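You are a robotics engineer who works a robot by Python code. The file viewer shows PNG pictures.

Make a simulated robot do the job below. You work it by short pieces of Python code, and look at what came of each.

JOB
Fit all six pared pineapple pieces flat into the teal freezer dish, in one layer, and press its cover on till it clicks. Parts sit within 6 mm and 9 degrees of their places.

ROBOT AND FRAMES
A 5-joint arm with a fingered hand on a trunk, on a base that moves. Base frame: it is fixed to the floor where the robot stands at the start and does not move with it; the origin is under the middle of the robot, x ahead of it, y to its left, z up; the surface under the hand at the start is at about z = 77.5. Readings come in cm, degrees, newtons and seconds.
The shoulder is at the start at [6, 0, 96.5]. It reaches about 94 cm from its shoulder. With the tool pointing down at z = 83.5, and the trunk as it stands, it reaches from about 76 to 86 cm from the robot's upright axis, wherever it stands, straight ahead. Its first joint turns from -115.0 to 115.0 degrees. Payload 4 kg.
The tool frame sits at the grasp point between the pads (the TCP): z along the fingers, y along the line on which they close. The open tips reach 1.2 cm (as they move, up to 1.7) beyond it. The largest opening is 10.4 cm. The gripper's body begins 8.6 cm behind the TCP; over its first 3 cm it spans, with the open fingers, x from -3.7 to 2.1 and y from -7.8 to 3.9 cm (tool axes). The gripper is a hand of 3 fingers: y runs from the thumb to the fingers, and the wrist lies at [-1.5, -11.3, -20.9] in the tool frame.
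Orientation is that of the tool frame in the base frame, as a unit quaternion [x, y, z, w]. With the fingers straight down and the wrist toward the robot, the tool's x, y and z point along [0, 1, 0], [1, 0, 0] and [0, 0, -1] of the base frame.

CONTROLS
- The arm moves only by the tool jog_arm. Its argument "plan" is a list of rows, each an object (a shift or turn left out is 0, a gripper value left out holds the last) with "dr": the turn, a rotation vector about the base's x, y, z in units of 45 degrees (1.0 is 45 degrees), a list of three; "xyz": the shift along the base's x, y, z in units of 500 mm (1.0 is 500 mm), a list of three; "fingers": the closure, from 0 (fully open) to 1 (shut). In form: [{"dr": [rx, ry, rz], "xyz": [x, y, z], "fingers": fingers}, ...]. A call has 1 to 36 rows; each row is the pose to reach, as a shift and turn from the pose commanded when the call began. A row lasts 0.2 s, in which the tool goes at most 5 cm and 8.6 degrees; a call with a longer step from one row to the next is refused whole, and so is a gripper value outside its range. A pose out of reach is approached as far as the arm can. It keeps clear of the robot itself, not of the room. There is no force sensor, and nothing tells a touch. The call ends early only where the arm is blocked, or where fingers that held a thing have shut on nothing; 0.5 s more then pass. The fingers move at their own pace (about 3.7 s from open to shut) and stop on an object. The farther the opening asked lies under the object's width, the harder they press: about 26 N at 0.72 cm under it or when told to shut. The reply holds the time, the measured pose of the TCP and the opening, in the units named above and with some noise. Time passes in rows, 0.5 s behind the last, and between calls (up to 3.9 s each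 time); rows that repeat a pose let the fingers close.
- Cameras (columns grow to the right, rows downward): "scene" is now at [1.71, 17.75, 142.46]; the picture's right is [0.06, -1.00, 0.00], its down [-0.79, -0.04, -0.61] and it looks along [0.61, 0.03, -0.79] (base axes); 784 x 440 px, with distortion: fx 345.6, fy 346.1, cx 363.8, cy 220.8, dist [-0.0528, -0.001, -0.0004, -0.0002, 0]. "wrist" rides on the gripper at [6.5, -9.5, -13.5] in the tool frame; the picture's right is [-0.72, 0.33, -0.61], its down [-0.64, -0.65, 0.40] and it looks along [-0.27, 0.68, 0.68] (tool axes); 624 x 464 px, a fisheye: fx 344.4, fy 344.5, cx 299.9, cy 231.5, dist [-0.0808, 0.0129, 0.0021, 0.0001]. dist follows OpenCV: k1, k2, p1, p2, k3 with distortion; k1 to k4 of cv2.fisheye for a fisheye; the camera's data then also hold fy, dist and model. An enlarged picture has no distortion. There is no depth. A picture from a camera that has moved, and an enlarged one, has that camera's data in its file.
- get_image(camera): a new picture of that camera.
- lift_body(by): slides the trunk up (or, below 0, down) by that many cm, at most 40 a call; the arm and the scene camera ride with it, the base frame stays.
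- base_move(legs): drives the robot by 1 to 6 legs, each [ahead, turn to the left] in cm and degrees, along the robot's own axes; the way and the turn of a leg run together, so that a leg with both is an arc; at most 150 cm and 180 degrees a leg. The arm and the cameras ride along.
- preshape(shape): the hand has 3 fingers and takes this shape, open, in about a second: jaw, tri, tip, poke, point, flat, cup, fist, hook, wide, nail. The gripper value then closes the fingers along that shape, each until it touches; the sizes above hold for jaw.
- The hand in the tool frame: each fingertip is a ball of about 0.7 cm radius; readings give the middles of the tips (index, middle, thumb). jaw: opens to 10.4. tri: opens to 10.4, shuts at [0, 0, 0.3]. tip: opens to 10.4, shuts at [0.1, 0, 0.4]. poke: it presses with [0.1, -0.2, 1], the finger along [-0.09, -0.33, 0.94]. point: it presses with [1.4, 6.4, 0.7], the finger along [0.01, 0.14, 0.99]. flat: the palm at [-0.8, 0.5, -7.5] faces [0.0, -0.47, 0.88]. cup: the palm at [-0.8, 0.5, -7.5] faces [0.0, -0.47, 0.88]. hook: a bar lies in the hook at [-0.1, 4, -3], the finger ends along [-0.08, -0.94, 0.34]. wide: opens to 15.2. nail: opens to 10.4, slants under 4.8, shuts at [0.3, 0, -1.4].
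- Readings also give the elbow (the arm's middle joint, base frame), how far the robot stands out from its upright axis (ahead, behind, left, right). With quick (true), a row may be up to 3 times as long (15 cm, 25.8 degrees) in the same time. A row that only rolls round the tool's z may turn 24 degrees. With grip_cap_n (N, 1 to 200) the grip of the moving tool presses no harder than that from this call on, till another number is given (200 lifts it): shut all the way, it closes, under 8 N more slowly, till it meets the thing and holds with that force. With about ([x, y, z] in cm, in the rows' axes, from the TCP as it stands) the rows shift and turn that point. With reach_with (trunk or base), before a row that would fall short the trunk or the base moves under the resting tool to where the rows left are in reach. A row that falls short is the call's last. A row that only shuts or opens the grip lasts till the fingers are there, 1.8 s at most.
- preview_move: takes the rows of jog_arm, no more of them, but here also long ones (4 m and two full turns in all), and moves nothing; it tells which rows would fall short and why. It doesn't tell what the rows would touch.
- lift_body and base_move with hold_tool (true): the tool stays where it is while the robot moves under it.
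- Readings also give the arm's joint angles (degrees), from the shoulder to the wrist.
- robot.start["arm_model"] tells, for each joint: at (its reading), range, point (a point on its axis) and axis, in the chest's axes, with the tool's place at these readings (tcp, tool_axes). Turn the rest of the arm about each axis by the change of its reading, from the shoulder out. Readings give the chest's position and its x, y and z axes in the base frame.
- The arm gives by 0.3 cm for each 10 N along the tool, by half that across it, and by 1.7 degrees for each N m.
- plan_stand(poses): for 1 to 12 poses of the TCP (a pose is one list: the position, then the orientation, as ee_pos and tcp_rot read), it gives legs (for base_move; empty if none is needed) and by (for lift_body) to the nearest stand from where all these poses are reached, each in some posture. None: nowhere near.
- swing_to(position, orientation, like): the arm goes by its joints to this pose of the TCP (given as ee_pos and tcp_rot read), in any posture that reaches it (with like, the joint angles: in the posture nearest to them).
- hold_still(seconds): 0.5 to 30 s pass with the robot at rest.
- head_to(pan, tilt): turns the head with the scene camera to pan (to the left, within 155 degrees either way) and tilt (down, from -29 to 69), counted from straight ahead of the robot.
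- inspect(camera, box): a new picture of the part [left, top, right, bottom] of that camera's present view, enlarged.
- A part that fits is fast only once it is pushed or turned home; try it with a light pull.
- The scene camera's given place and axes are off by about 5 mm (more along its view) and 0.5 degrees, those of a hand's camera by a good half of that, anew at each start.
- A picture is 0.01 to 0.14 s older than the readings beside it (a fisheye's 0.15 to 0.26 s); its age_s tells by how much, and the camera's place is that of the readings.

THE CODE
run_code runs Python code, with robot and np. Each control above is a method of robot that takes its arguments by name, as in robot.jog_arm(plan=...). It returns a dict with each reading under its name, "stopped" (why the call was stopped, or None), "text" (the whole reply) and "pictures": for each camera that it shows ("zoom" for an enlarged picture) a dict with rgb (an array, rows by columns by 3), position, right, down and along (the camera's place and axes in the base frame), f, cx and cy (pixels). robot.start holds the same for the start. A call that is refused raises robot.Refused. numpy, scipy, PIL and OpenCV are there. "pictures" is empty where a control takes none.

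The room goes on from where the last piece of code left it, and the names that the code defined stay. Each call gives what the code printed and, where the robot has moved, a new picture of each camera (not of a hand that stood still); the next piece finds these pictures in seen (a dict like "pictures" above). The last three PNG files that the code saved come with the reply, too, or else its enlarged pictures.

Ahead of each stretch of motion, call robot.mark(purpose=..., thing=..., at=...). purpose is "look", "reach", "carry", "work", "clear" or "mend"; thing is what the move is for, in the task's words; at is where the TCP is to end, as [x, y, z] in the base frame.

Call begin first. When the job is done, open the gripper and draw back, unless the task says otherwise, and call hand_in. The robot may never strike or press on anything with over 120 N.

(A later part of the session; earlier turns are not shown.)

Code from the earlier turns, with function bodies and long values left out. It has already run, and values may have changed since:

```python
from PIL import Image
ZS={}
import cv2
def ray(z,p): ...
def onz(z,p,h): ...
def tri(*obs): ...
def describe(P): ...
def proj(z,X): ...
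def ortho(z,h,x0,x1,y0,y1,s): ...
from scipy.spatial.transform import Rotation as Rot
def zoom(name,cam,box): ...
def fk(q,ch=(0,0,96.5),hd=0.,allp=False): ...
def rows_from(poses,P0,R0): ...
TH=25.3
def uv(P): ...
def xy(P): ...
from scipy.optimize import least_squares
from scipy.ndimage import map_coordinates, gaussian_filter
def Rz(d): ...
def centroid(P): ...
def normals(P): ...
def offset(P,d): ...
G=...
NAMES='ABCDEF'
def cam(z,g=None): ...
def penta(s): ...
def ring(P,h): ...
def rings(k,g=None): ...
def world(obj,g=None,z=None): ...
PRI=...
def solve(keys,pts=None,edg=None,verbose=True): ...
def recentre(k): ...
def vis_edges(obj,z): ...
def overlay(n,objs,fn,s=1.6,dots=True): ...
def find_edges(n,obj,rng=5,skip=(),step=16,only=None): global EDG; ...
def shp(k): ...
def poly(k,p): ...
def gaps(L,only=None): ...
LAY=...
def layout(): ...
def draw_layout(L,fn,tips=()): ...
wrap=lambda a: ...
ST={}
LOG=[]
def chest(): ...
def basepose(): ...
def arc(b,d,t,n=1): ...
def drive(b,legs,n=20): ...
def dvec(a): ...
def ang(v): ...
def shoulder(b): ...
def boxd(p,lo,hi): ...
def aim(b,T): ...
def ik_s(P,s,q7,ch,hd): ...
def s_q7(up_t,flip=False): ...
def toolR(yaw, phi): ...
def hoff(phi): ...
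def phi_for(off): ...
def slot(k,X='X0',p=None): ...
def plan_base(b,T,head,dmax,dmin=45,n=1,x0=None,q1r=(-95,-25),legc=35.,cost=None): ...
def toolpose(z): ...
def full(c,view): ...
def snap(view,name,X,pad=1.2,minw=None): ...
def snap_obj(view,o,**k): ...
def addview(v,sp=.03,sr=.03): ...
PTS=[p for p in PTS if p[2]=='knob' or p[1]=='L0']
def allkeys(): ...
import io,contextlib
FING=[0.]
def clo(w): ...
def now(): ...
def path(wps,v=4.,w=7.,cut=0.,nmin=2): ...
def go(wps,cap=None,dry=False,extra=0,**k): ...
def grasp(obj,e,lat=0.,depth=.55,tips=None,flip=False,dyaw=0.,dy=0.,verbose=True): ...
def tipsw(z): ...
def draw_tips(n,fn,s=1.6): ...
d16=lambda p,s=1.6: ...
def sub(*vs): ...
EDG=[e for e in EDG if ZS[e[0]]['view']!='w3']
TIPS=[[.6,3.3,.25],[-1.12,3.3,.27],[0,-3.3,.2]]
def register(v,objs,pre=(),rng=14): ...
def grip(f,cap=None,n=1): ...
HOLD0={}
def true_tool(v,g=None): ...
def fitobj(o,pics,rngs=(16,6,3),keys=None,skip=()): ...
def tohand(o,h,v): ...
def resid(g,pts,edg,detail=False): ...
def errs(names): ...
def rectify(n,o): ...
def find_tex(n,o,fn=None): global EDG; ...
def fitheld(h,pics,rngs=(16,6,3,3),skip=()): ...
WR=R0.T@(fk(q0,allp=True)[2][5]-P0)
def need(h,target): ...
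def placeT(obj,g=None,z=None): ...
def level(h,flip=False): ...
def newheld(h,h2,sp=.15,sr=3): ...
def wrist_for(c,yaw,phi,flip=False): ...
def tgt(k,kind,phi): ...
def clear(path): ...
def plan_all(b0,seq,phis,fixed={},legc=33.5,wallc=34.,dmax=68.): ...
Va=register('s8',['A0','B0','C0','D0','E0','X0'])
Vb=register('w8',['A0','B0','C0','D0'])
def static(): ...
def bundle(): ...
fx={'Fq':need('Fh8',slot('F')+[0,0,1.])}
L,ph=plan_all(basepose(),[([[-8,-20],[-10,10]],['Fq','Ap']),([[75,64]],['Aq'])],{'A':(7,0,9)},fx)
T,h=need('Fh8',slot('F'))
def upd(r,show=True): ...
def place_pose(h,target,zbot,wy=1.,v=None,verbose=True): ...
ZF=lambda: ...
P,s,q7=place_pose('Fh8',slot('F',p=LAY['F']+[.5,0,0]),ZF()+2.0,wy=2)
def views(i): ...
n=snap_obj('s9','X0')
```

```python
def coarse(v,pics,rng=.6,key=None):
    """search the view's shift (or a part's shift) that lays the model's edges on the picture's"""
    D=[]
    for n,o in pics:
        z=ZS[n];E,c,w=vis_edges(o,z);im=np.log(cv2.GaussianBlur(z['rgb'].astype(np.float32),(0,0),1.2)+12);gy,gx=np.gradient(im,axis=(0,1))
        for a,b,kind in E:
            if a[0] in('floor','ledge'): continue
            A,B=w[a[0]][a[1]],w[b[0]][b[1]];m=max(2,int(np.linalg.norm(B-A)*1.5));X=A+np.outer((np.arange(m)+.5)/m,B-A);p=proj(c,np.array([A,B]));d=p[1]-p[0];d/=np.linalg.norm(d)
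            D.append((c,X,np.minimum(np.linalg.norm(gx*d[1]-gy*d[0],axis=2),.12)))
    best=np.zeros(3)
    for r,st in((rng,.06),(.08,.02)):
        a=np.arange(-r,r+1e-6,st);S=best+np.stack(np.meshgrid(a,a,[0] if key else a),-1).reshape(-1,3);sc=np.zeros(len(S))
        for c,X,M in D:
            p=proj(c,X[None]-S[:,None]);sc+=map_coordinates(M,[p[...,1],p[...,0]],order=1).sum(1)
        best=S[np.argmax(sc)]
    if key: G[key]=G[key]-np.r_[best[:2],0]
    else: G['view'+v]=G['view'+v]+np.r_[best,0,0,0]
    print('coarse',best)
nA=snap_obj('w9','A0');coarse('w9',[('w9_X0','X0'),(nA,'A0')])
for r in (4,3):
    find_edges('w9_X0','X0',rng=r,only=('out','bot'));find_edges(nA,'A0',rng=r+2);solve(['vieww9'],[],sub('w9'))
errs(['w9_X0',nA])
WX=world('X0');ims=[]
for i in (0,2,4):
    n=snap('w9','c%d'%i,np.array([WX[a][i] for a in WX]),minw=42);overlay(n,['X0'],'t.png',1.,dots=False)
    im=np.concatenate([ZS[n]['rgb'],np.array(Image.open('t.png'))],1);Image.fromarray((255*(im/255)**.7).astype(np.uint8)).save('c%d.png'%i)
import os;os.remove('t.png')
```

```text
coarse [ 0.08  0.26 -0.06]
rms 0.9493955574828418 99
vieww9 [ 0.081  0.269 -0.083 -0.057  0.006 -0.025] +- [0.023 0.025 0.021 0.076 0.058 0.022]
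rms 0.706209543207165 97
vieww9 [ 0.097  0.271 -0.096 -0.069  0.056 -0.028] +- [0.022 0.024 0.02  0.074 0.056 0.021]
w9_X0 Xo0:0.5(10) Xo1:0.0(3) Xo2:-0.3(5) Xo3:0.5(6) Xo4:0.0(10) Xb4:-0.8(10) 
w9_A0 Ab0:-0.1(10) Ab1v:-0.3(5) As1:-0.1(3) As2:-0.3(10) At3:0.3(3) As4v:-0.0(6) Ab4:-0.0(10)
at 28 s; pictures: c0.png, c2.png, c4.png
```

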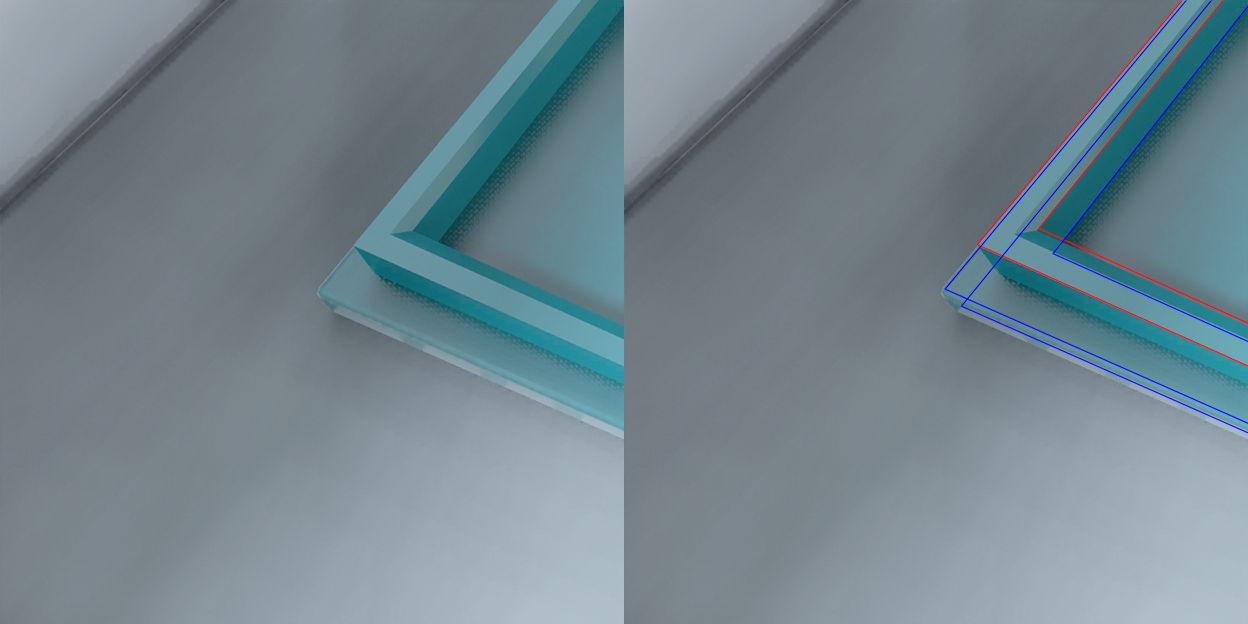

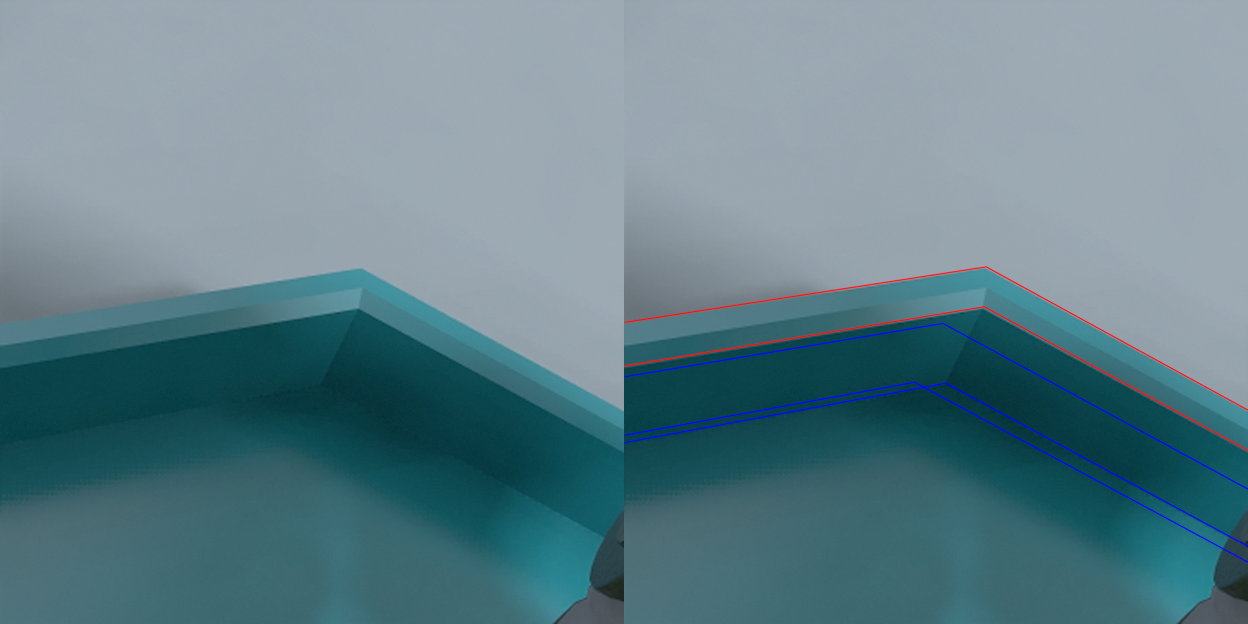

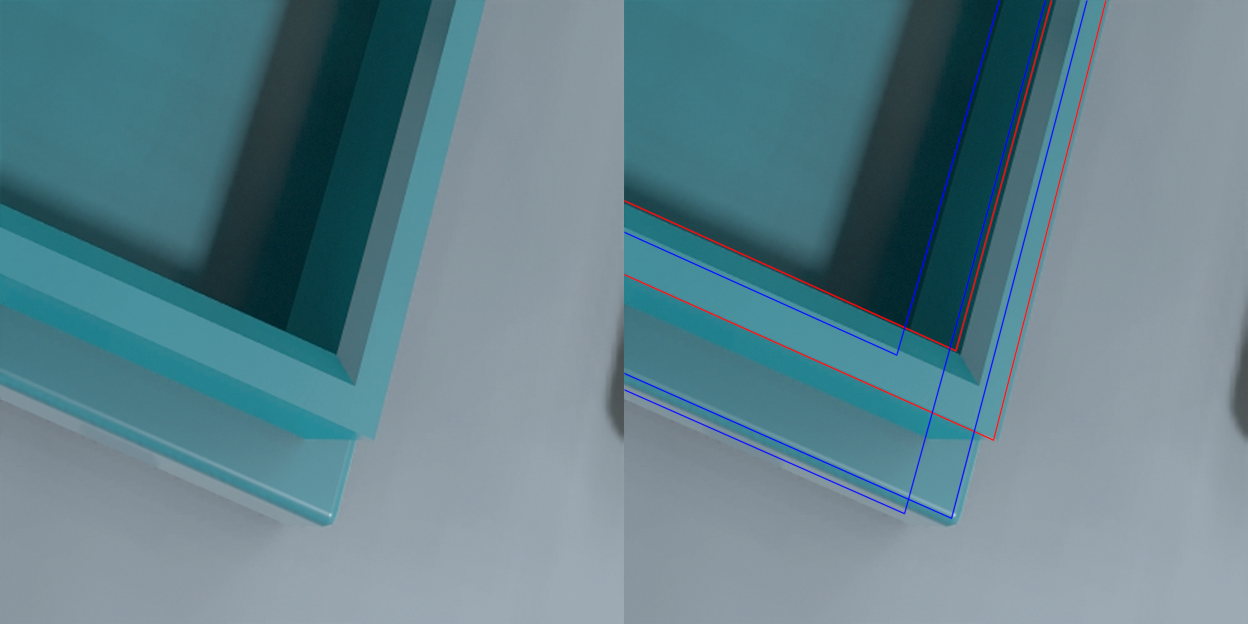

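```python
_rings=rings
def rings(k,g=None):
    r=_rings(k,g)
    if k=='X': s=(g or G)['shapeX'];r['ct']=ring(offset(penta(s),s[9]),s[5])
    return r
_vis=vis_edges
def vis_edges(obj,z):
    E,c,w=_vis(obj,z)
    if obj[0]=='X' and z['cam']=='wrist' and z['f']/np.linalg.norm(c['position']-w['in'].mean(0))>60:
        P=w['in'];v=c['position']-(P+np.roll(P,-1,0))/2;v/=np.linalg.norm(v,axis=1)[:,None];f=(normals(P[:,:2])*v[:,:2]).sum(1);have=[e[0] for e in E]
        E=[e for e in E if e[0][0] not in('ledge','bot')]
        for i in range(5):
            j=(i+1)%5;E.append((('ct',i),('ct',j),'g'))
            if v[i,2]-f[i]>.45 and ('in',i) not in have: E.append((('in',i),('in',j),'g'))
    return E,c,w
cp=[('w9_c0',0,{'out':(354,246),'ct':(391,235),'in':(415,230)}),('w9_c2',2,{'out':(361,268),'ct':(363,288),'in':(358,309),'floor':(321,384)}),('w9_c4',4,{'out':(375,440),'ct':(356,385),'in':(337,354)})]
CP=[(n,'X0',rg,i,p) for n,i,d in cp for rg,p in d.items()]
snap('w9','c1',np.array([WX[a][1] for a in WX]),minw=42)
EDG=[(e[:5]+(3.,) if e[1]=='X0' and e[2][0] in('ledge','bot') else e[:5]+(1.6,) if e[1]=='X0' else e) for e in EDG if e[0]!='w9_X0']
solve(['vieww9','shapeX','poseX0'],CP*6,[e for e in static() if e[1]=='X0' or ZS[e[0]]['view']=='w9'],verbose=False)
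CN=['w9_c%d'%i for i in(0,1,2,4)]
for n in CN: find_edges(n,'X0',rng=4,step=10)
bundle();errs(CN)
for k in NAMES:
    old=G['shape'+k].copy()
layout()
newheld('Fh8','Fh9',sp=.4);fitheld('Fh9',[snap_obj('w9','Fh9')],rngs=(25,8,4,3))
def rel(h,v,X='X0'):
    Rh,t,_=level(h);Pt,Rt_=true_tool(v);R=Rt_@Rh;p=Pt+Rt_@t;x=G['pose'+X];Rx=Rz(x[2]);e=Rot.from_matrix(Rx.T@R).as_matrix()
    q=np.array([*(Rx[:2,:2].T@(p[:2]-x[:2])),ang(e[:,0])]);print('held: off place',q[:2]-LAY[h[0]][:2],'yaw %.2f'%wrap(q[2]-LAY[h[0]][2]),'height %.2f'%(p[2]-ZF()),'lean(u,v)',np.degrees(e[:2,2]));return q
rel('Fh9','w9');overlay('w9_c4',['X0'],'a.png');overlay('w9_X0',['X0','Fh9'],'b.png',2)
```

```text
t 18.293346881866455 {'scene': array([-0.161,  0.252,  0.123, -0.334,  0.208, -0.093]), 'wrist': array([-0.008, -0.17 , -0.744,  0.184, -0.147, -0.147]), 'zt': array([77.372]), 'zb': array([0.938]), 'H': array([2.496]), 'ch': array([0.13]), 'shapeX': array([11.067, 15.081,  4.022,  4.526,  0.405,  2.619,  1.121,  0.367,  1.093,  0.151]), 'shapeL': array([12.662, 16.463,  4.477,  4.964,  3.167, -0.074,  0.063,  1.3  ,  1.81 ]), 'poseF1': array([67.36 , 26.347,  0.049]), 'poseL0': array([52.461, 24.326, 25.454]), 'poseX0': array([78.668, 57.44 , 25.566])}
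w9_c0 Xo0:0.1(4) Xf0:-0.1(4) Xi0:-0.0(4) Xo4:-0.1(3) Xb4:-0.3(3) Xl4:0.5(2) 
w9_c1 Xo0:0.2(3) Xf0:0.1(2) Xi0:0.1(3) Xo1:0.1(5) Xf1:-0.1(4) Xi1:-0.0(4) Xc0:0.1(2) Xc1:0.0(5) 
w9_c2 Xo1:-0.0(6) Xf1:-0.0(4) Xi1:-0.1(6) Xo2:-0.0(4) Xf2:0.1(3) Xi2:-0.0(4) Xc1:-0.0(6) Xc2:-0.0(4) 
w9_c4 Xo3:-0.0(3) Xf3:0.1(3) Xi3:0.0(2) Xo4:-0.0(2) Xc3:0.1(3) Xc4:-0.0(2) Xi4:-0.1(2) 
gap 0.127875328266783
{'A': array([ 2.246, -4.523, 34.636]), 'B': array([   2.233,    0.047, -155.368]), 'C': array([ -3.037,  -4.6  , 164.695]), 'D': array([  2.553,   5.023, 145.458]), 'E': array([-2.811,  5.168,  9.441]), 'F': array([  -3.226,    0.317, -101.877])}
{'Aw0': array([0.07 , 0.067]), 'Aw1': array([0.058, 0.063]), 'Aw2': array([0.063, 0.066]), 'Bw0': array([0.065, 0.068]), 'Cw2': array([0.061, 0.063]), 'Cw3': array([0.067, 0.065]), 'Dw4': array([0.062, 0.059]), 'Dw0': array([0.063, 0.067]), 'Ew3': array([0.064, 0.068]), 'Ew4': array([0.062, 0.065]), 'Fw3': array([0.067, 0.064]), 'AB': array([0.127, 0.124]), 'AC': array([0.128, 0.131]), 'BF': array([0.132, 0.127]), 'BD': array([0.124, 0.126]), 'CF': array([0.125, 0.127]), 'DE': array([0.128, 0.131]), 'EF': array([0.123, 0.13 ])}
rms 0.6268905527765478 158
poseFh9 [-0.775 -0.243  1.75   0.395 -0.636  0.008 -2.733  1.092  0.051  0.238] +- [0.06  0.076 0.115 0.277 0.246 0.164 1.063 0.846 0.972 2.282]
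w9_Fh9 Fs0:0.2(10) Fs1:-0.1(9) Fb3:-0.1(4) Fb0v:-0.1(4) tex 121 rms 0.82
held: off place [0.552 0.293] yaw -0.13 height 1.86 lean(u,v) [-0.17  -0.342]
at 28 s; pictures: a.png, b.png
```

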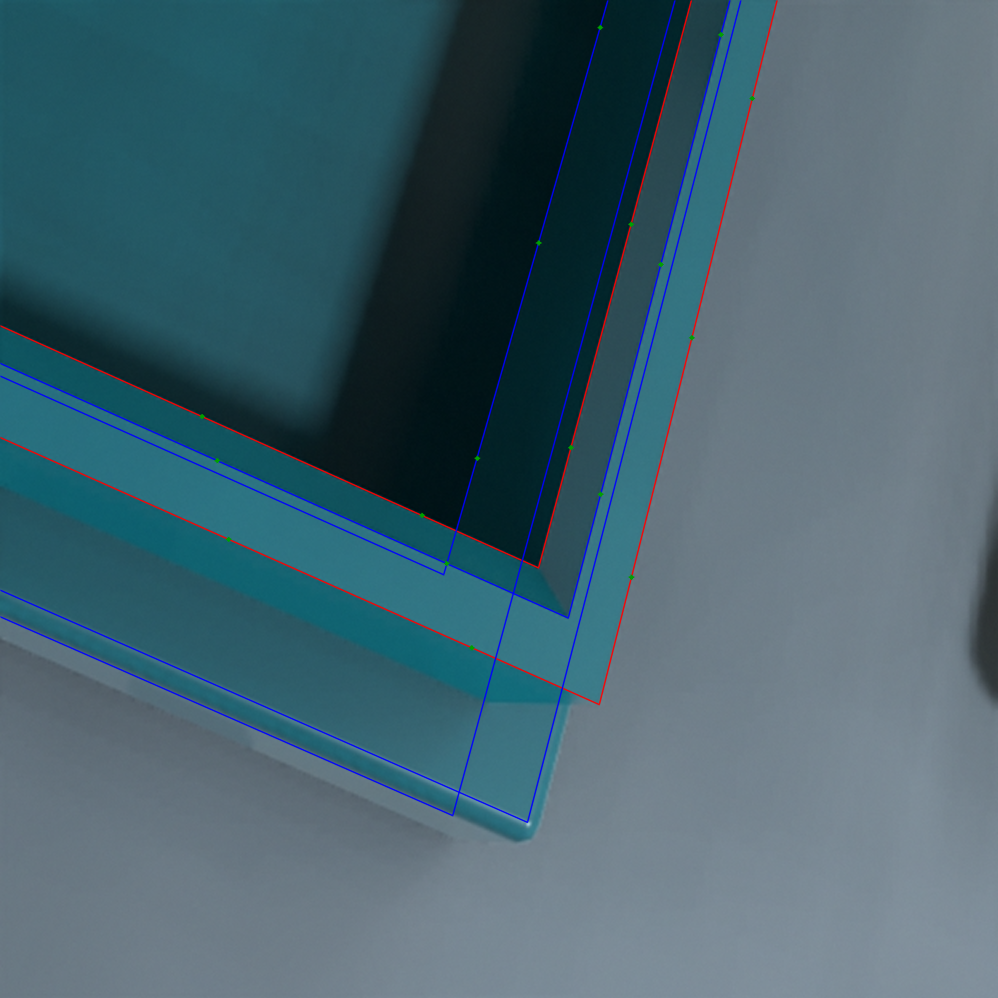

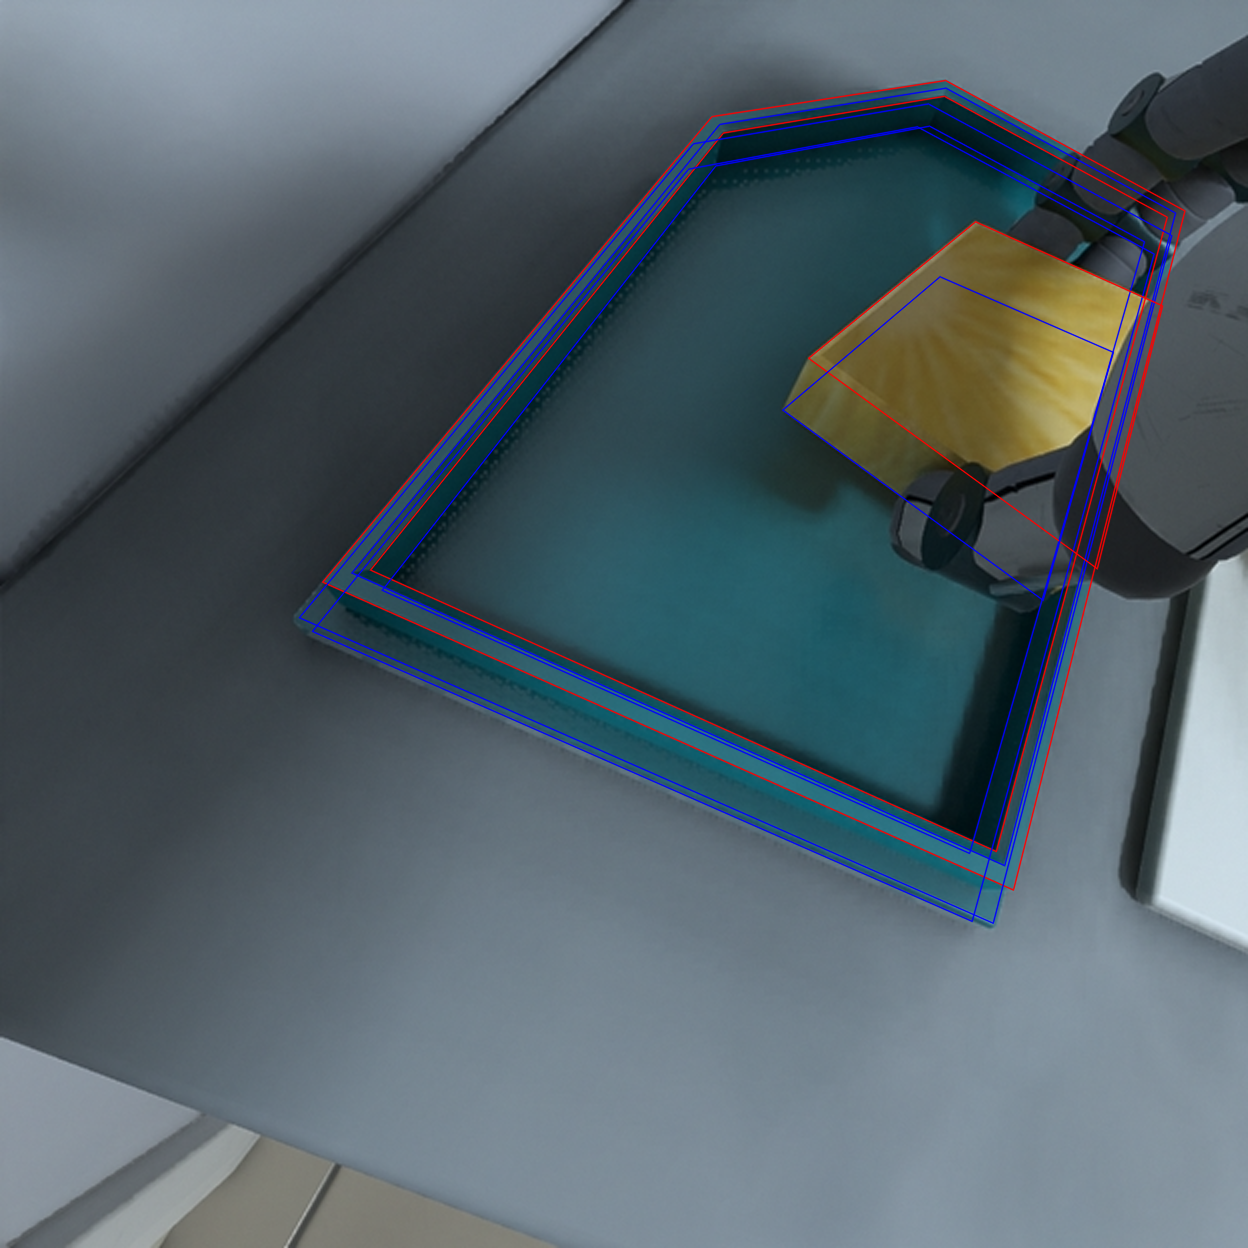

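```python
for sx in (0,.8,1.6):
    G['poseFh6'][6:9]=[-3.8+sx,sx,sx];PRI['poseFh6']=(G['poseFh6'].copy(),np.array([.5]*3+[3]*3+[3,.01,.01,10]))
    with contextlib.redirect_stdout(io.StringIO()): fitheld('Fh6',['w6_tips'],rngs=(25,8,4,3))
    r=resid(G,[],[e for e in EDG if e[1]=='Fh6']);w=world('Fh6',None,ZS['w6'])
    print(sx,G['poseFh6'],'chi',(r**2).sum().round(1),len(r),'bot',w['bot'][:,2]-G['zt']-G['zb'],'shift',uv(centroid(w['bot'][:,:2])-centroid(world('F1')['bot'][:,:2])))
nn=[snap_obj('s9',o) for o in('B0','C0','D0')];Vs=register('s9',['B0','C0','D0']);overlay('s9_X0',['X0','Fh9'],'a.png',2)
```

```text
0 [-0.673 -0.235  1.635  0.396  0.078 -0.546 -3.911  0.     0.     1.76 ] chi 40.5 156 bot [0.035 0.015 0.006 0.03 ] shift [ 0.067 -0.062]
0.8 [-0.73  -0.158  1.75   0.394  0.081 -0.549 -3.151  0.8    0.8    1.764] chi 40.4 156 bot [-0.101 -0.121 -0.13  -0.107] shift [ 0.134 -0.105]
1.6 [-0.788 -0.081  1.866  0.394  0.081 -0.549 -2.382  1.6    1.6    1.764] chi 40.4 156 bot [-0.238 -0.258 -0.268 -0.244] shift [ 0.201 -0.147]
rms 0.31158142376395453 107
views9 [-0.023  0.134  0.016 -0.004  0.042 -0.023] +- [0.069 0.055 0.074 0.046 0.046 0.028]
at 28 s; pictures: a.png
```

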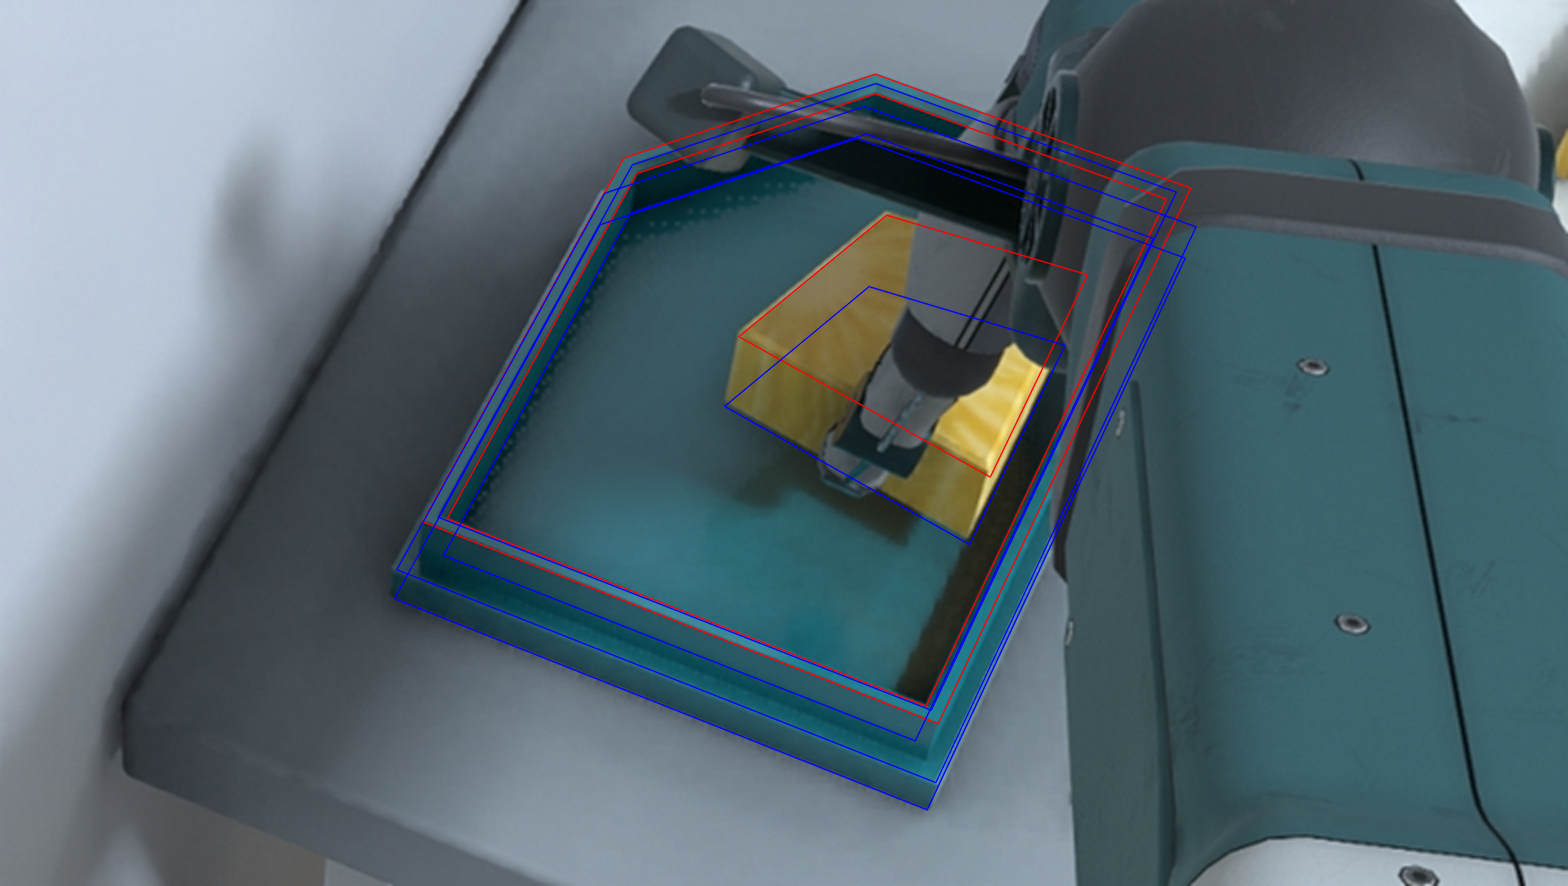

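```python
def newheld(h,h2,sp=.3,sr=3):
    HOLD0[h2]=HOLD0[h];p=G['pose'+h].copy();p=np.r_[p,-2.5,0,0,0] if len(p)==6 else p;p[7:9]=.1
    G['pose'+h2]=p;PRI['pose'+h2]=(p.copy(),np.array([sp]*3+[sr]*3+[3,.1,.2,10]))
quiet=lambda:contextlib.redirect_stdout(io.StringIO())
newheld('Fh9','Fh9');fitheld('Fh9',['w9_Fh9'],rngs=(12,4,3));rel('Fh9','w9')
a=place_pose('Fh9',slot('F',p=LAY['F']+[.25,.02,0]),ZF()+1.0,wy=2,v='w9');b=place_pose('Fh9',slot('F',p=LAY['F']+[0,.02,0]),ZF()+.2,wy=2,v='w9')
go([(*a,1),(*b,1)],v=.7,cut=.5,extra=3)
def regdish(v,X='X0',others=(),corners=range(5),rng=.5,verbose=True):
    n=snap_obj(v,X,pad=1.08);pics=[(snap_obj(v,o),o) for o in others];coarse(v,[(n,X)]+pics,rng)
    W=world(X);CN=[c for c in[snap(v,'c%d'%i,np.array([W[a][i] for a in W]),minw=45) for i in corners] if c]
    for r in (6,4,3):
        for c in CN: find_edges(c,X,rng=r,step=8)
        for m,o in pics: find_edges(m,o,rng=r+2)
        solve(['view'+v],[],[e for e in sub(v) if e[1][1]!='h'],verbose=r==3)
    if verbose: errs(CN+[p[0] for p in pics])
    return n
views(10);n=regdish('w10',others=['A0'],corners=(0,1,2,4));newheld('Fh9','Fh10');fitheld('Fh10',[snap_obj('w10','Fh10')],rngs=(12,4,3));rel('Fh10','w10');overlay(n,['X0','Fh10'],'a.png',1.6)
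```

```text
rms 0.6278782698513468 161
poseFh9 [-0.708 -0.326  1.623  0.2   -0.61  -0.062 -3.9    0.11   0.08   0.479] +- [0.013 0.017 0.026 0.132 0.237 0.13  0.275 0.1   0.2   2.103]
w9_Fh9 Fs0:0.2(10) Fs1:-0.1(9) Fb3:-0.1(5) Fb0v:-0.0(4) tex 123 rms 0.82
held: off place [0.586 0.374] yaw -0.11 height 2.00 lean(u,v) [-0.185 -0.134]
place q [-96.5  76.1  35.9  28.3  25.2] tilt(u,v) [-0.028  0.09 ] yaw err -0.02
place q [-96.4  76.7  36.   27.6  25. ] tilt(u,v) [-0.062  0.2  ] yaw err -0.04
8 rows; q end [-96.4  76.7   0.   36.    0.   27.6  25. ] q6 max 28 every row is in reach
stopped: None | ee [76.02, 55.97, 80.57] uv [92.648 18.114 80.57 ] w 4.67 q [-96.4, 76.9, 0.0, 35.6, 0.0, 27.9, 25.4] 
 tips [[0.52, 2.8, 0.41], [-1.09, 2.88, 0.28], [0.05, -3.46, 0.34]] chest [24.01, 117.33, 106.47] t 29.8
 aimed [76.021 55.836 80.727] model now [76.061 55.897 80.668]
coarse [ 0.12  0.16 -0.06]
rms 0.49772754467069724 150
vieww10 [ 0.136  0.207 -0.09  -0.147  0.025 -0.023] +- [0.008 0.007 0.005 0.022 0.021 0.01 ]
w10_c0 Xo0:0.1(4) Xf0:-0.1(5) Xi0:-0.1(4) Xo4:-0.2(3) Xb4:-0.0(3) Xl4:0.3(2) 
w10_c1 Xo0:0.5(3) Xf0:0.3(2) Xi0:0.4(3) Xo1:0.3(5) Xf1:0.2(5) Xi1:0.2(5) Xc1:0.3(4) 
w10_c2 Xo1:-0.3(6) Xf1:-0.6(4) Xi1:-0.4(6) Xo2:0.2(4) Xf2:0.1(5) Xi2:0.1(4) Xc1:-0.3(4) Xc2:0.2(4) 
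w10_c4 Xo3:-0.0(3) Xf3:0.1(3) Xi3:-0.0(3) Xo4:0.1(2) Xc3:0.1(3) Xc4:0.1(2) Xi4:-0.1(2) 
w10_A0 Ab0:-0.0(10) Ab1v:0.0(5) As1:0.0(3) As2:-0.1(5) At3:-1.0(2) As4v:0.0(6) Ab4:-0.1(10) 
rms 0.6069740860525469 156
poseFh10 [-0.705 -0.343  1.592  0.179 -0.673 -0.062 -3.986  0.104  0.085  0.17 ] +- [0.013 0.018 0.026 0.145 0.243 0.139 0.294 0.1   0.2   2.128]
w10_Fh10 Fs0:0.1(10) Fs1:-0.2(9) Fb3:-0.1(4) Fb0v:-0.1(4) tex 119 rms 0.82
held: off place [0.082 0.006] yaw -0.31 height 0.18 lean(u,v) [ 0.076 -0.05 ]
at 30 s; pictures: scene, wrist, a.png
```

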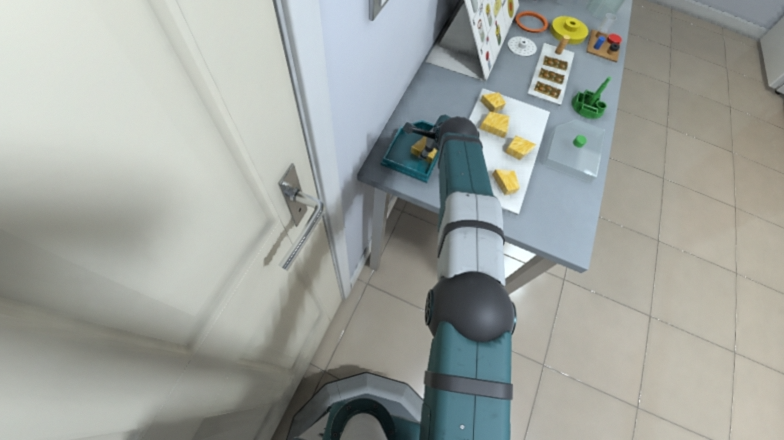

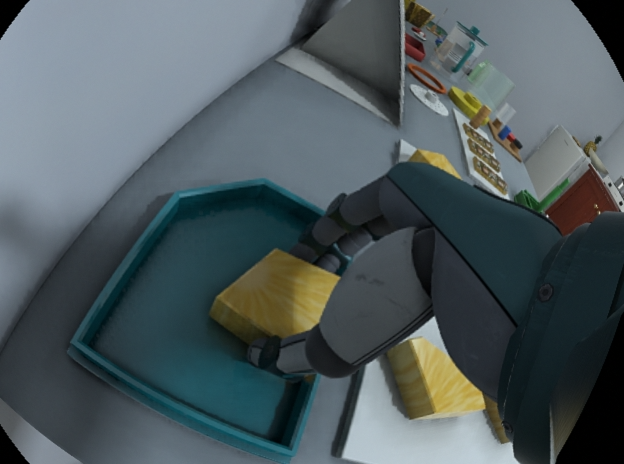

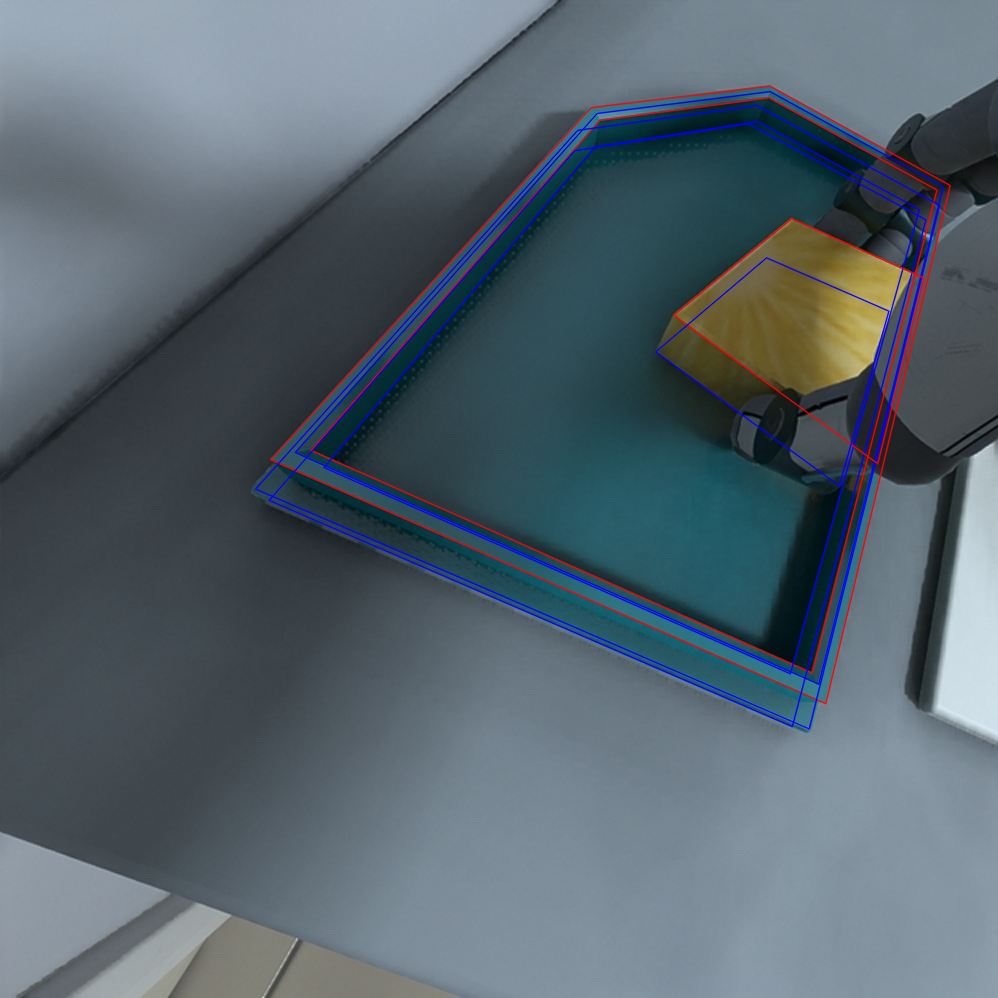

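```python
b=place_pose('Fh10',slot('F',p=LAY['F']+[-.05,.0,0]),ZF()+.0,wy=2,v='w10')
go([(*b,1)],v=.5,extra=1)
robot.mark(purpose='clear',thing='pineapple piece for the front middle of the dish',at=(b[0]+[0,0,3]).round(1).tolist())
grip(clo(6.6),n=2)
def todish(h,d,v):
    Rh,t,_=level(h);Pt,Rt_=true_tool(v);G['pose'+d]=np.array([*(Pt+Rt_@t)[:2],ang((Rt_@Rh)[:,0])])
def fitdown(o,pics,rngs=(14,6,3,3),edges=True):
    for i,r in enumerate(rngs):
        for n in pics:
            if edges: find_edges(n,o,rng=r)
            if n[0]=='w' and (i>0 or not edges): find_tex(n,o)
        solve(['pose'+o],[],[e for e in EDG if e[1]==o and e[0] in pics],verbose=i==len(rngs)-1)
    errs(pics)
IN={}
def indish(o,X='X0'):
    x=G['pose'+X];p=G['pose'+o];q=np.array([*(Rz(x[2])[:2,:2].T@(p[:2]-x[:2])),wrap(p[-1]-x[2])]);IN[o[0]]=q;print(o,'off place',q[:2]-LAY[o[0]][:2],'yaw %.2f'%wrap(q[2]-LAY[o[0]][2]),gaps(IN,o[0]))
views(11);n=regdish('w11',others=['A0'],corners=(0,1,2,4));todish('Fh10','Fd','w11');fitdown('Fd',[snap_obj('w11','Fd')]);indish('Fd');overlay('w11_Fd',['Fd'],'a.png')
```

```text
place q [-96.3  76.9  35.8  27.6  25. ] tilt(u,v) [-0.095  0.308] yaw err -0.06
3 rows; q end [-96.3  76.9   0.   35.8   0.   27.6  25. ] q6 max 28 every row is in reach
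stopped: None | ee [75.95, 55.91, 80.51] uv [92.559 18.089 80.51 ] w 4.68 q [-96.4, 76.8, 0.0, 36.0, 0.0, 27.5, 24.7] 
 tips [[0.57, 2.7, 0.34], [-1.09, 2.88, 0.28], [0.05, -3.46, 0.34]] chest [24.0, 117.34, 106.48] t 30.5
 aimed [75.949 55.843 80.483] model now [76.001 55.933 80.559]
stopped: None | ee [76.02, 55.98, 80.55] uv [92.652 18.123 80.55 ] w 6.72 q [-96.3, 76.9, 0.0, 36.0, 0.0, 27.5, 24.7] 
 tips [[0.61, 3.98, 0.29], [-1.07, 4.05, 0.41], [0.03, -4.16, 0.25]] chest [24.01, 117.33, 106.47] t 31.7
coarse [ 0.18  0.14 -0.1 ]
rms 0.5128628178149655 146
vieww11 [ 0.21   0.173 -0.114 -0.071  0.05   0.008] +- [0.008 0.007 0.005 0.022 0.023 0.01 ]
w11_c0 Xo0:0.5(5) Xf0:0.2(4) Xi0:0.3(5) Xo4:-0.3(3) Xb4:-0.5(3) Xl4:0.5(3) 
w11_c1 Xo0:-0.2(3) Xf0:-0.4(2) Xi0:-0.4(3) Xo1:-0.2(5) Xf1:-0.5(4) Xi1:-0.3(5) Xc1:-0.2(5) 
w11_c2 Xo1:0.3(6) Xf1:0.3(3) Xi1:0.4(6) Xo2:-0.1(4) Xf2:0.1(5) Xi2:-0.1(4) Xc1:0.3(4) Xc2:-0.0(4) 
w11_c4 Xo3:0.0(3) Xf3:0.2(3) Xi3:0.1(3) Xo4:0.2(2) Xc3:0.1(3) Xc4:0.1(2) Xi4:-0.1(2) 
w11_A0 Ab0:0.2(10) Ab1v:-3.4(2) As1:0.1(3) As2:-0.3(5) As4v:-0.1(6) Ab4:-0.1(10) 
rms 0.8225884923845808 152
poseFd [ 75.627  56.267 -76.381] +- [0.002 0.002 0.058]
w11_Fd Fs0:0.7(10) Fs1:0.6(10) Fb3:1.3(5) Fb0v:0.9(4) tex 123 rms 0.88
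Fd off place [-0.023 -0.063] yaw -0.07 {'Fw3': array([0.041, 0.045])}
at 32 s; pictures: scene, wrist, a.png
```

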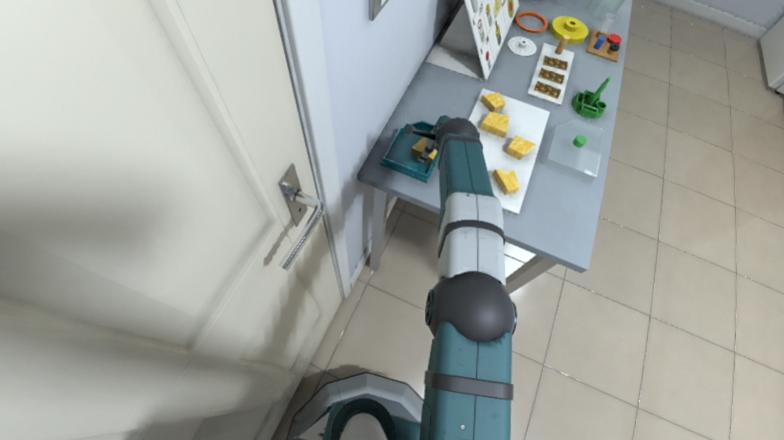

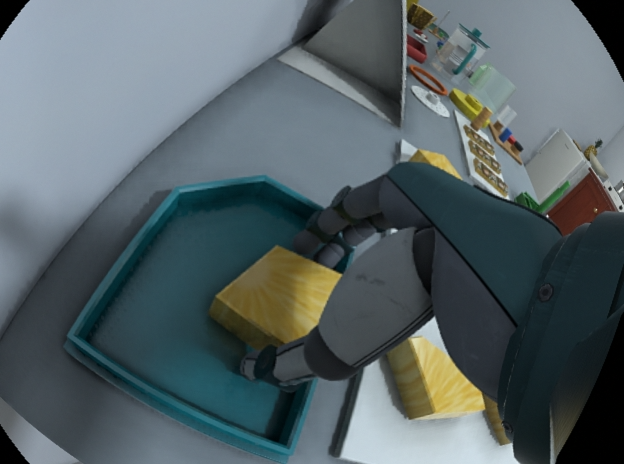

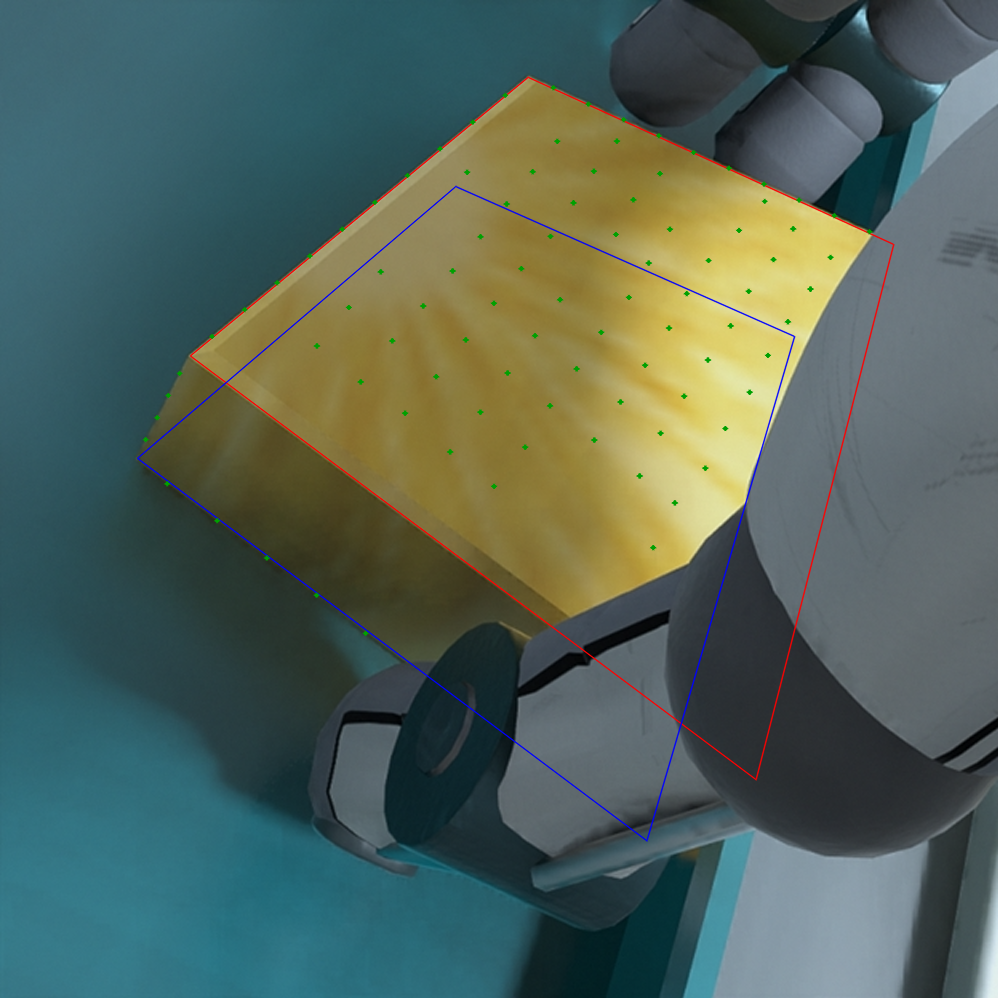

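```python
Pt,Rt_=true_tool('w11')
for nm,p,nom in (('index',(662,76),[.6,4.02,.36]),('middle',(770,157),[-1.11,4.03,.39]),('thumb',(400,768),[0,-4.15,.29])):
    o,d=ray(cam(ZS['w11_Fd']),d16(p));o=Rt_.T@(o-Pt);d=Rt_.T@d;t=(np.array(nom)-o)@d;print(nm,'offset',o+t*d-nom,'ray',d,'px/cm',ZS['w11_Fd']['f']/t*1.6)
Rh,t,_=level('Fh10');tp=(np.array([[0.56,2.75,0.37],[-1.09,2.88,0.34],[0.03,-3.44,0.34]])-t)@Rh
for p,e in zip(tp,(1,1,3)): print('tip centre from face',(p[:2]-shp('F')[e])@normals(shp('F'))[e],'under top',2.5-p[2])
def grasp(obj,e,lat=0.,depth=.55,flip=False,dyaw=0.,dy=0.,verbose=True,b=None):
    k=obj[0];p=G['pose'+obj];Pw=poly(k,p);n=normals(Pw);c=centroid(Pw);ztop=world(obj)['top'][0,2];b=basepose() if b is None else b
    tips=np.array(TIPS,float);yaw=ang(n[e])-TH+dyaw;f=int(np.argmin(n@dvec(yaw+TH)));P=np.array([*c,ztop]);R=toolR(yaw,0)
    for it in range(12):
        h=aim(b,uv((P+R@WR)[:2]))[0]+(180 if flip else 0);phi=phi_for(np.clip(wrap(h-yaw),-45,45)) if it==0 else .5*phi+.5*phi_for(np.clip(wrap(h-yaw),-45,45));R=toolR(yaw,phi)
        ex=np.array([*dvec(yaw+TH+90),0]);ey=R[:,1];T=(tips*[1,0,1])@R.T
        P=np.array([*c,0])-ex*(lat+(T@ex)@[.25,.25,.5]);P[2]=ztop-depth-T[:,2].max()
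        ys=np.array([((Pw[j]-(P+t)[:2])@n[j]+.63)/(ey[:2]@n[j]) for t,j in zip(T,(e,e,f))])
        P=P+ey*(ys@[.25,.25,.5])
    ys=ys-ys@[.25,.25,.5];C=P+T+ys[:,None]*ey;Rp,tp=placeT(obj);GT[k]=((C-tp)@Rp,ey@Rp)
    if verbose:
        al=[]
        for t,j in zip(C,(e,e,f)):
            d=Pw[(j+1)%len(Pw)]-Pw[j];L=np.linalg.norm(d);al.append('%.1f/%.1f'%((t[:2]-Pw[j])@d/L,L))
        print('phi %.1f width %.2f'%(phi,ys[:2].max()-ys[2]-1.26),'along edges',al,'depths',ztop-C[:,2],'P',P,'lowest release %.2f'%low_release(k,LAY[k]))
    s,q7=s_q7(R[2],flip)
    return P+ey*(dy-TY),s,q7,2*max(ys[:2].max(),-ys[2])-1.26
GT={}
def polyd(p,P):
    e=np.roll(P,-1,0)-P;t=np.clip(((p-P)*e).sum(1)/(e*e).sum(1),0,1);d=np.linalg.norm(P+t[:,None]*e-p,axis=1).min()
    return -d if (((p-P)*normals(P)).sum(1)<0).all() else d
def low_release(k,p,r=.7):
    C,ey=GT[k];h=0
    for op in (-.2,0,.2,.4):
        for c in (C+np.outer([op,op,-op],ey))@Rz(p[2]).T+[*p[:2],0]:
            for d,top in [(-polyd(c[:2],offset(penta(G['shapeX']),.08)),1.5)]+[(polyd(c[:2],offset(poly(j,q),-.06)),2.5) for j,q in IN.items() if j!=k]:
                if d<r: h=max(h,top+np.sqrt(r*r-max(d,0)**2)-c[2])
    return h
TIPS=[[.7,0,.3],[-1.02,0,.32],[.1,0,.24]];TY=-.1
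for lat in (-.3,0,.3,.5):
    P,s,q7,w=grasp('A0',2,lat=lat,depth=.6,dyaw=12)
C=GT['A'][0]@Rz(LAY['A'][2]).T;draw_layout({'F':IN['F'],'A':LAY['A']},'lay.png',C[:,:2]+LAY['A'][:2])
```

```text
index offset [-0.003 -0.046  0.043] ray [-0.296  0.661  0.689] px/cm 85.65505787440073
middle offset [ 0.016  0.061 -0.05 ] ray [-0.366  0.648  0.668] px/cm 83.29521455084563
thumb offset [ 0.038 -0.142  0.073] ray [-0.401  0.332  0.854] px/cm 106.3758205835605
tip centre from face 0.44395648605486016 under top 0.982881496033446
tip centre from face 0.34755924136349553 under top 1.4048970828282246
tip centre from face 0.4450083607549997 under top 1.0906786391953793
phi 7.2 width 4.34 along edges ['1.9/6.0', '3.6/6.0', '4.9/5.4'] depths [0.6   0.836 0.616] P [65.187 52.307 80.416] lowest release 1.24
phi 7.1 width 4.20 along edges ['2.2/6.0', '3.9/6.0', '4.6/5.4'] depths [0.6   0.831 0.614] P [64.921 52.171 80.419] lowest release 1.14
phi 6.9 width 4.05 along edges ['2.5/6.0', '4.2/6.0', '4.3/5.4'] depths [0.6   0.826 0.613] P [64.654 52.034 80.421] lowest release 0.53
phi 6.8 width 3.96 along edges ['2.7/6.0', '4.4/6.0', '4.1/5.4'] depths [0.6   0.823 0.611] P [64.477 51.943 80.422] lowest release 0.53
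at 32 s; pictures: lay.png
```

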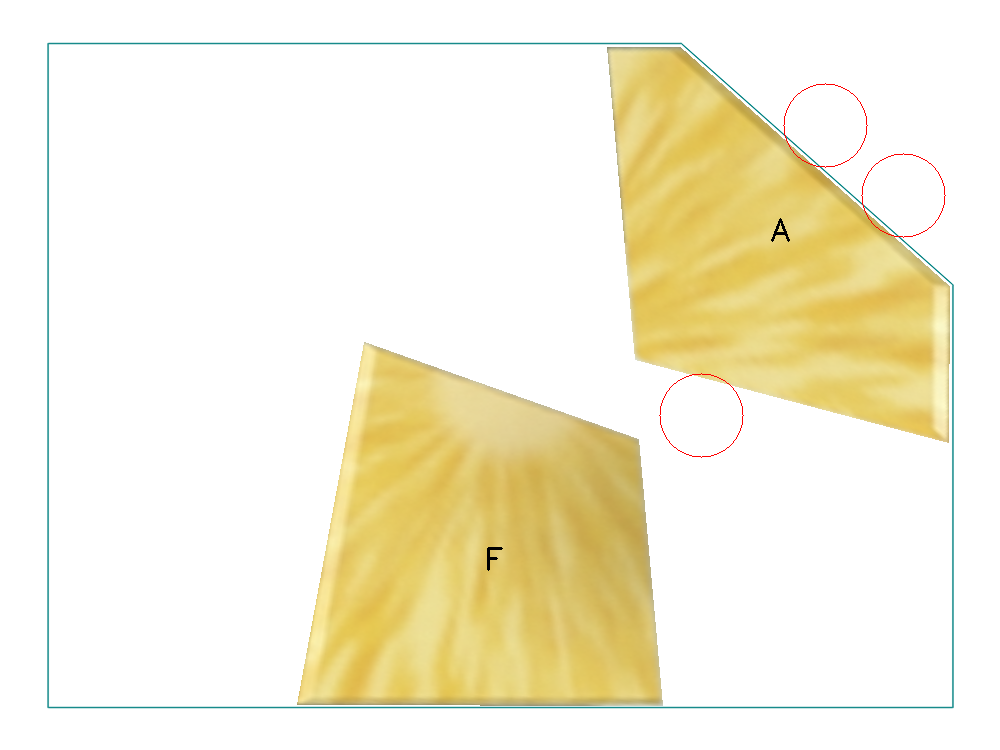

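```python
TIPS=[[.6,0,.37],[-1.11,0,.37],[.02,0,.3]];TY=0.
DESC={'A':'pineapple piece for the cut corner of the dish','B':'pineapple piece for the back middle of the dish','C':'pineapple piece for the front right of the dish','D':'pineapple piece for the back left of the dish','E':'pineapple piece for the front left of the dish'}
P,s,q7,w=grasp('A0',2,lat=.45,depth=.6,dyaw=12)
Pn,R,s0,q70=now();off=Pn-true_tool('w11')[0];print(off)
robot.mark(purpose='reach',thing=DESC['A'],at=P.round(1).tolist())
go([(Pn+[0,0,3.2],s0,q70,FING[0]),(P+off+[0,0,2.3],s,q7,clo(w+1.4))],v=2.4,cut=.4,extra=3)
views(12);n=snap_obj('w12','A0',pad=1.6);overlay(n,['A0'],'a.png');draw_tips(n,'a.png')
n=regdish('w12',others=['C0']);G['poseFd2']=G['poseFd'].copy();fitdown('Fd2',[snap_obj('w12','Fd2')]);indish('Fd2');overlay(n,['X0','Fd2'],'b.png')
```

```text
phi 6.9 width 3.98 along edges ['2.6/6.0', '4.4/6.0', '4.1/5.4'] depths [0.6   0.804 0.6  ] P [64.592 52.002 80.502] lowest release 0.51
[-0.046 -0.257  0.216]
11 rows; q end [-88.5  64.6   0.   54.6   0.   23.2  11.3] q6 max 29 every row is in reach
stopped: None | ee [64.6, 51.84, 83.0] uv [80.558 19.26  83.   ] w 5.66 q [-88.6, 64.5, 0.0, 54.7, 0.0, 23.2, 11.4] 
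 tips [[0.59, 3.57, 0.38], [-1.16, 3.54, 0.4], [-0.05, -3.52, 0.27]] chest [24.01, 117.33, 106.47] t 34.0
 aimed [64.546 51.745 83.019] model now [64.673 51.821 83.11 ]
coarse [-0.4   0.44  0.32]
rms 1.2793737195970964 135
vieww12 [-0.526  0.52   0.132 -0.328 -0.477  0.033] +- [0.013 0.015 0.021 0.038 0.044 0.034]
w12_c1 Xo0:2.2(5) Xf0:0.1(5) Xi0:1.4(6) Xo1:-0.0(7) Xf1:-1.3(7) Xi1:-0.7(7) 
w12_c2 Xo1:0.2(7) Xf1:-1.7(7) Xi1:-0.8(8) Xo2:1.2(6) Xf2:-0.5(8) Xi2:0.5(7) 
w12_c3 Xo2:0.8(7) Xf2:-1.3(6) Xi2:0.1(7) Xo3:-0.9(3) Xc2:0.5(7) 
w12_c4 Xo3:-0.0(4) Xl3:2.8(4) Xo4:-0.3(4) Xb4:-1.8(3) Xl4:0.3(4) 
w12_C0  
rms 1.777945075877307 181
poseFd2 [ 75.462  56.414 -76.617] +- [0.003 0.002 0.063]
w12_Fd2 Fs0:1.9(10) Fb2:-0.7(7) tex 164 rms 2.90
Fd2 off place [-0.108  0.141] yaw -0.31 {'Fw3': array([-0.057, -0.027])}
at 34 s; pictures: scene, wrist, a.png, b.png
```

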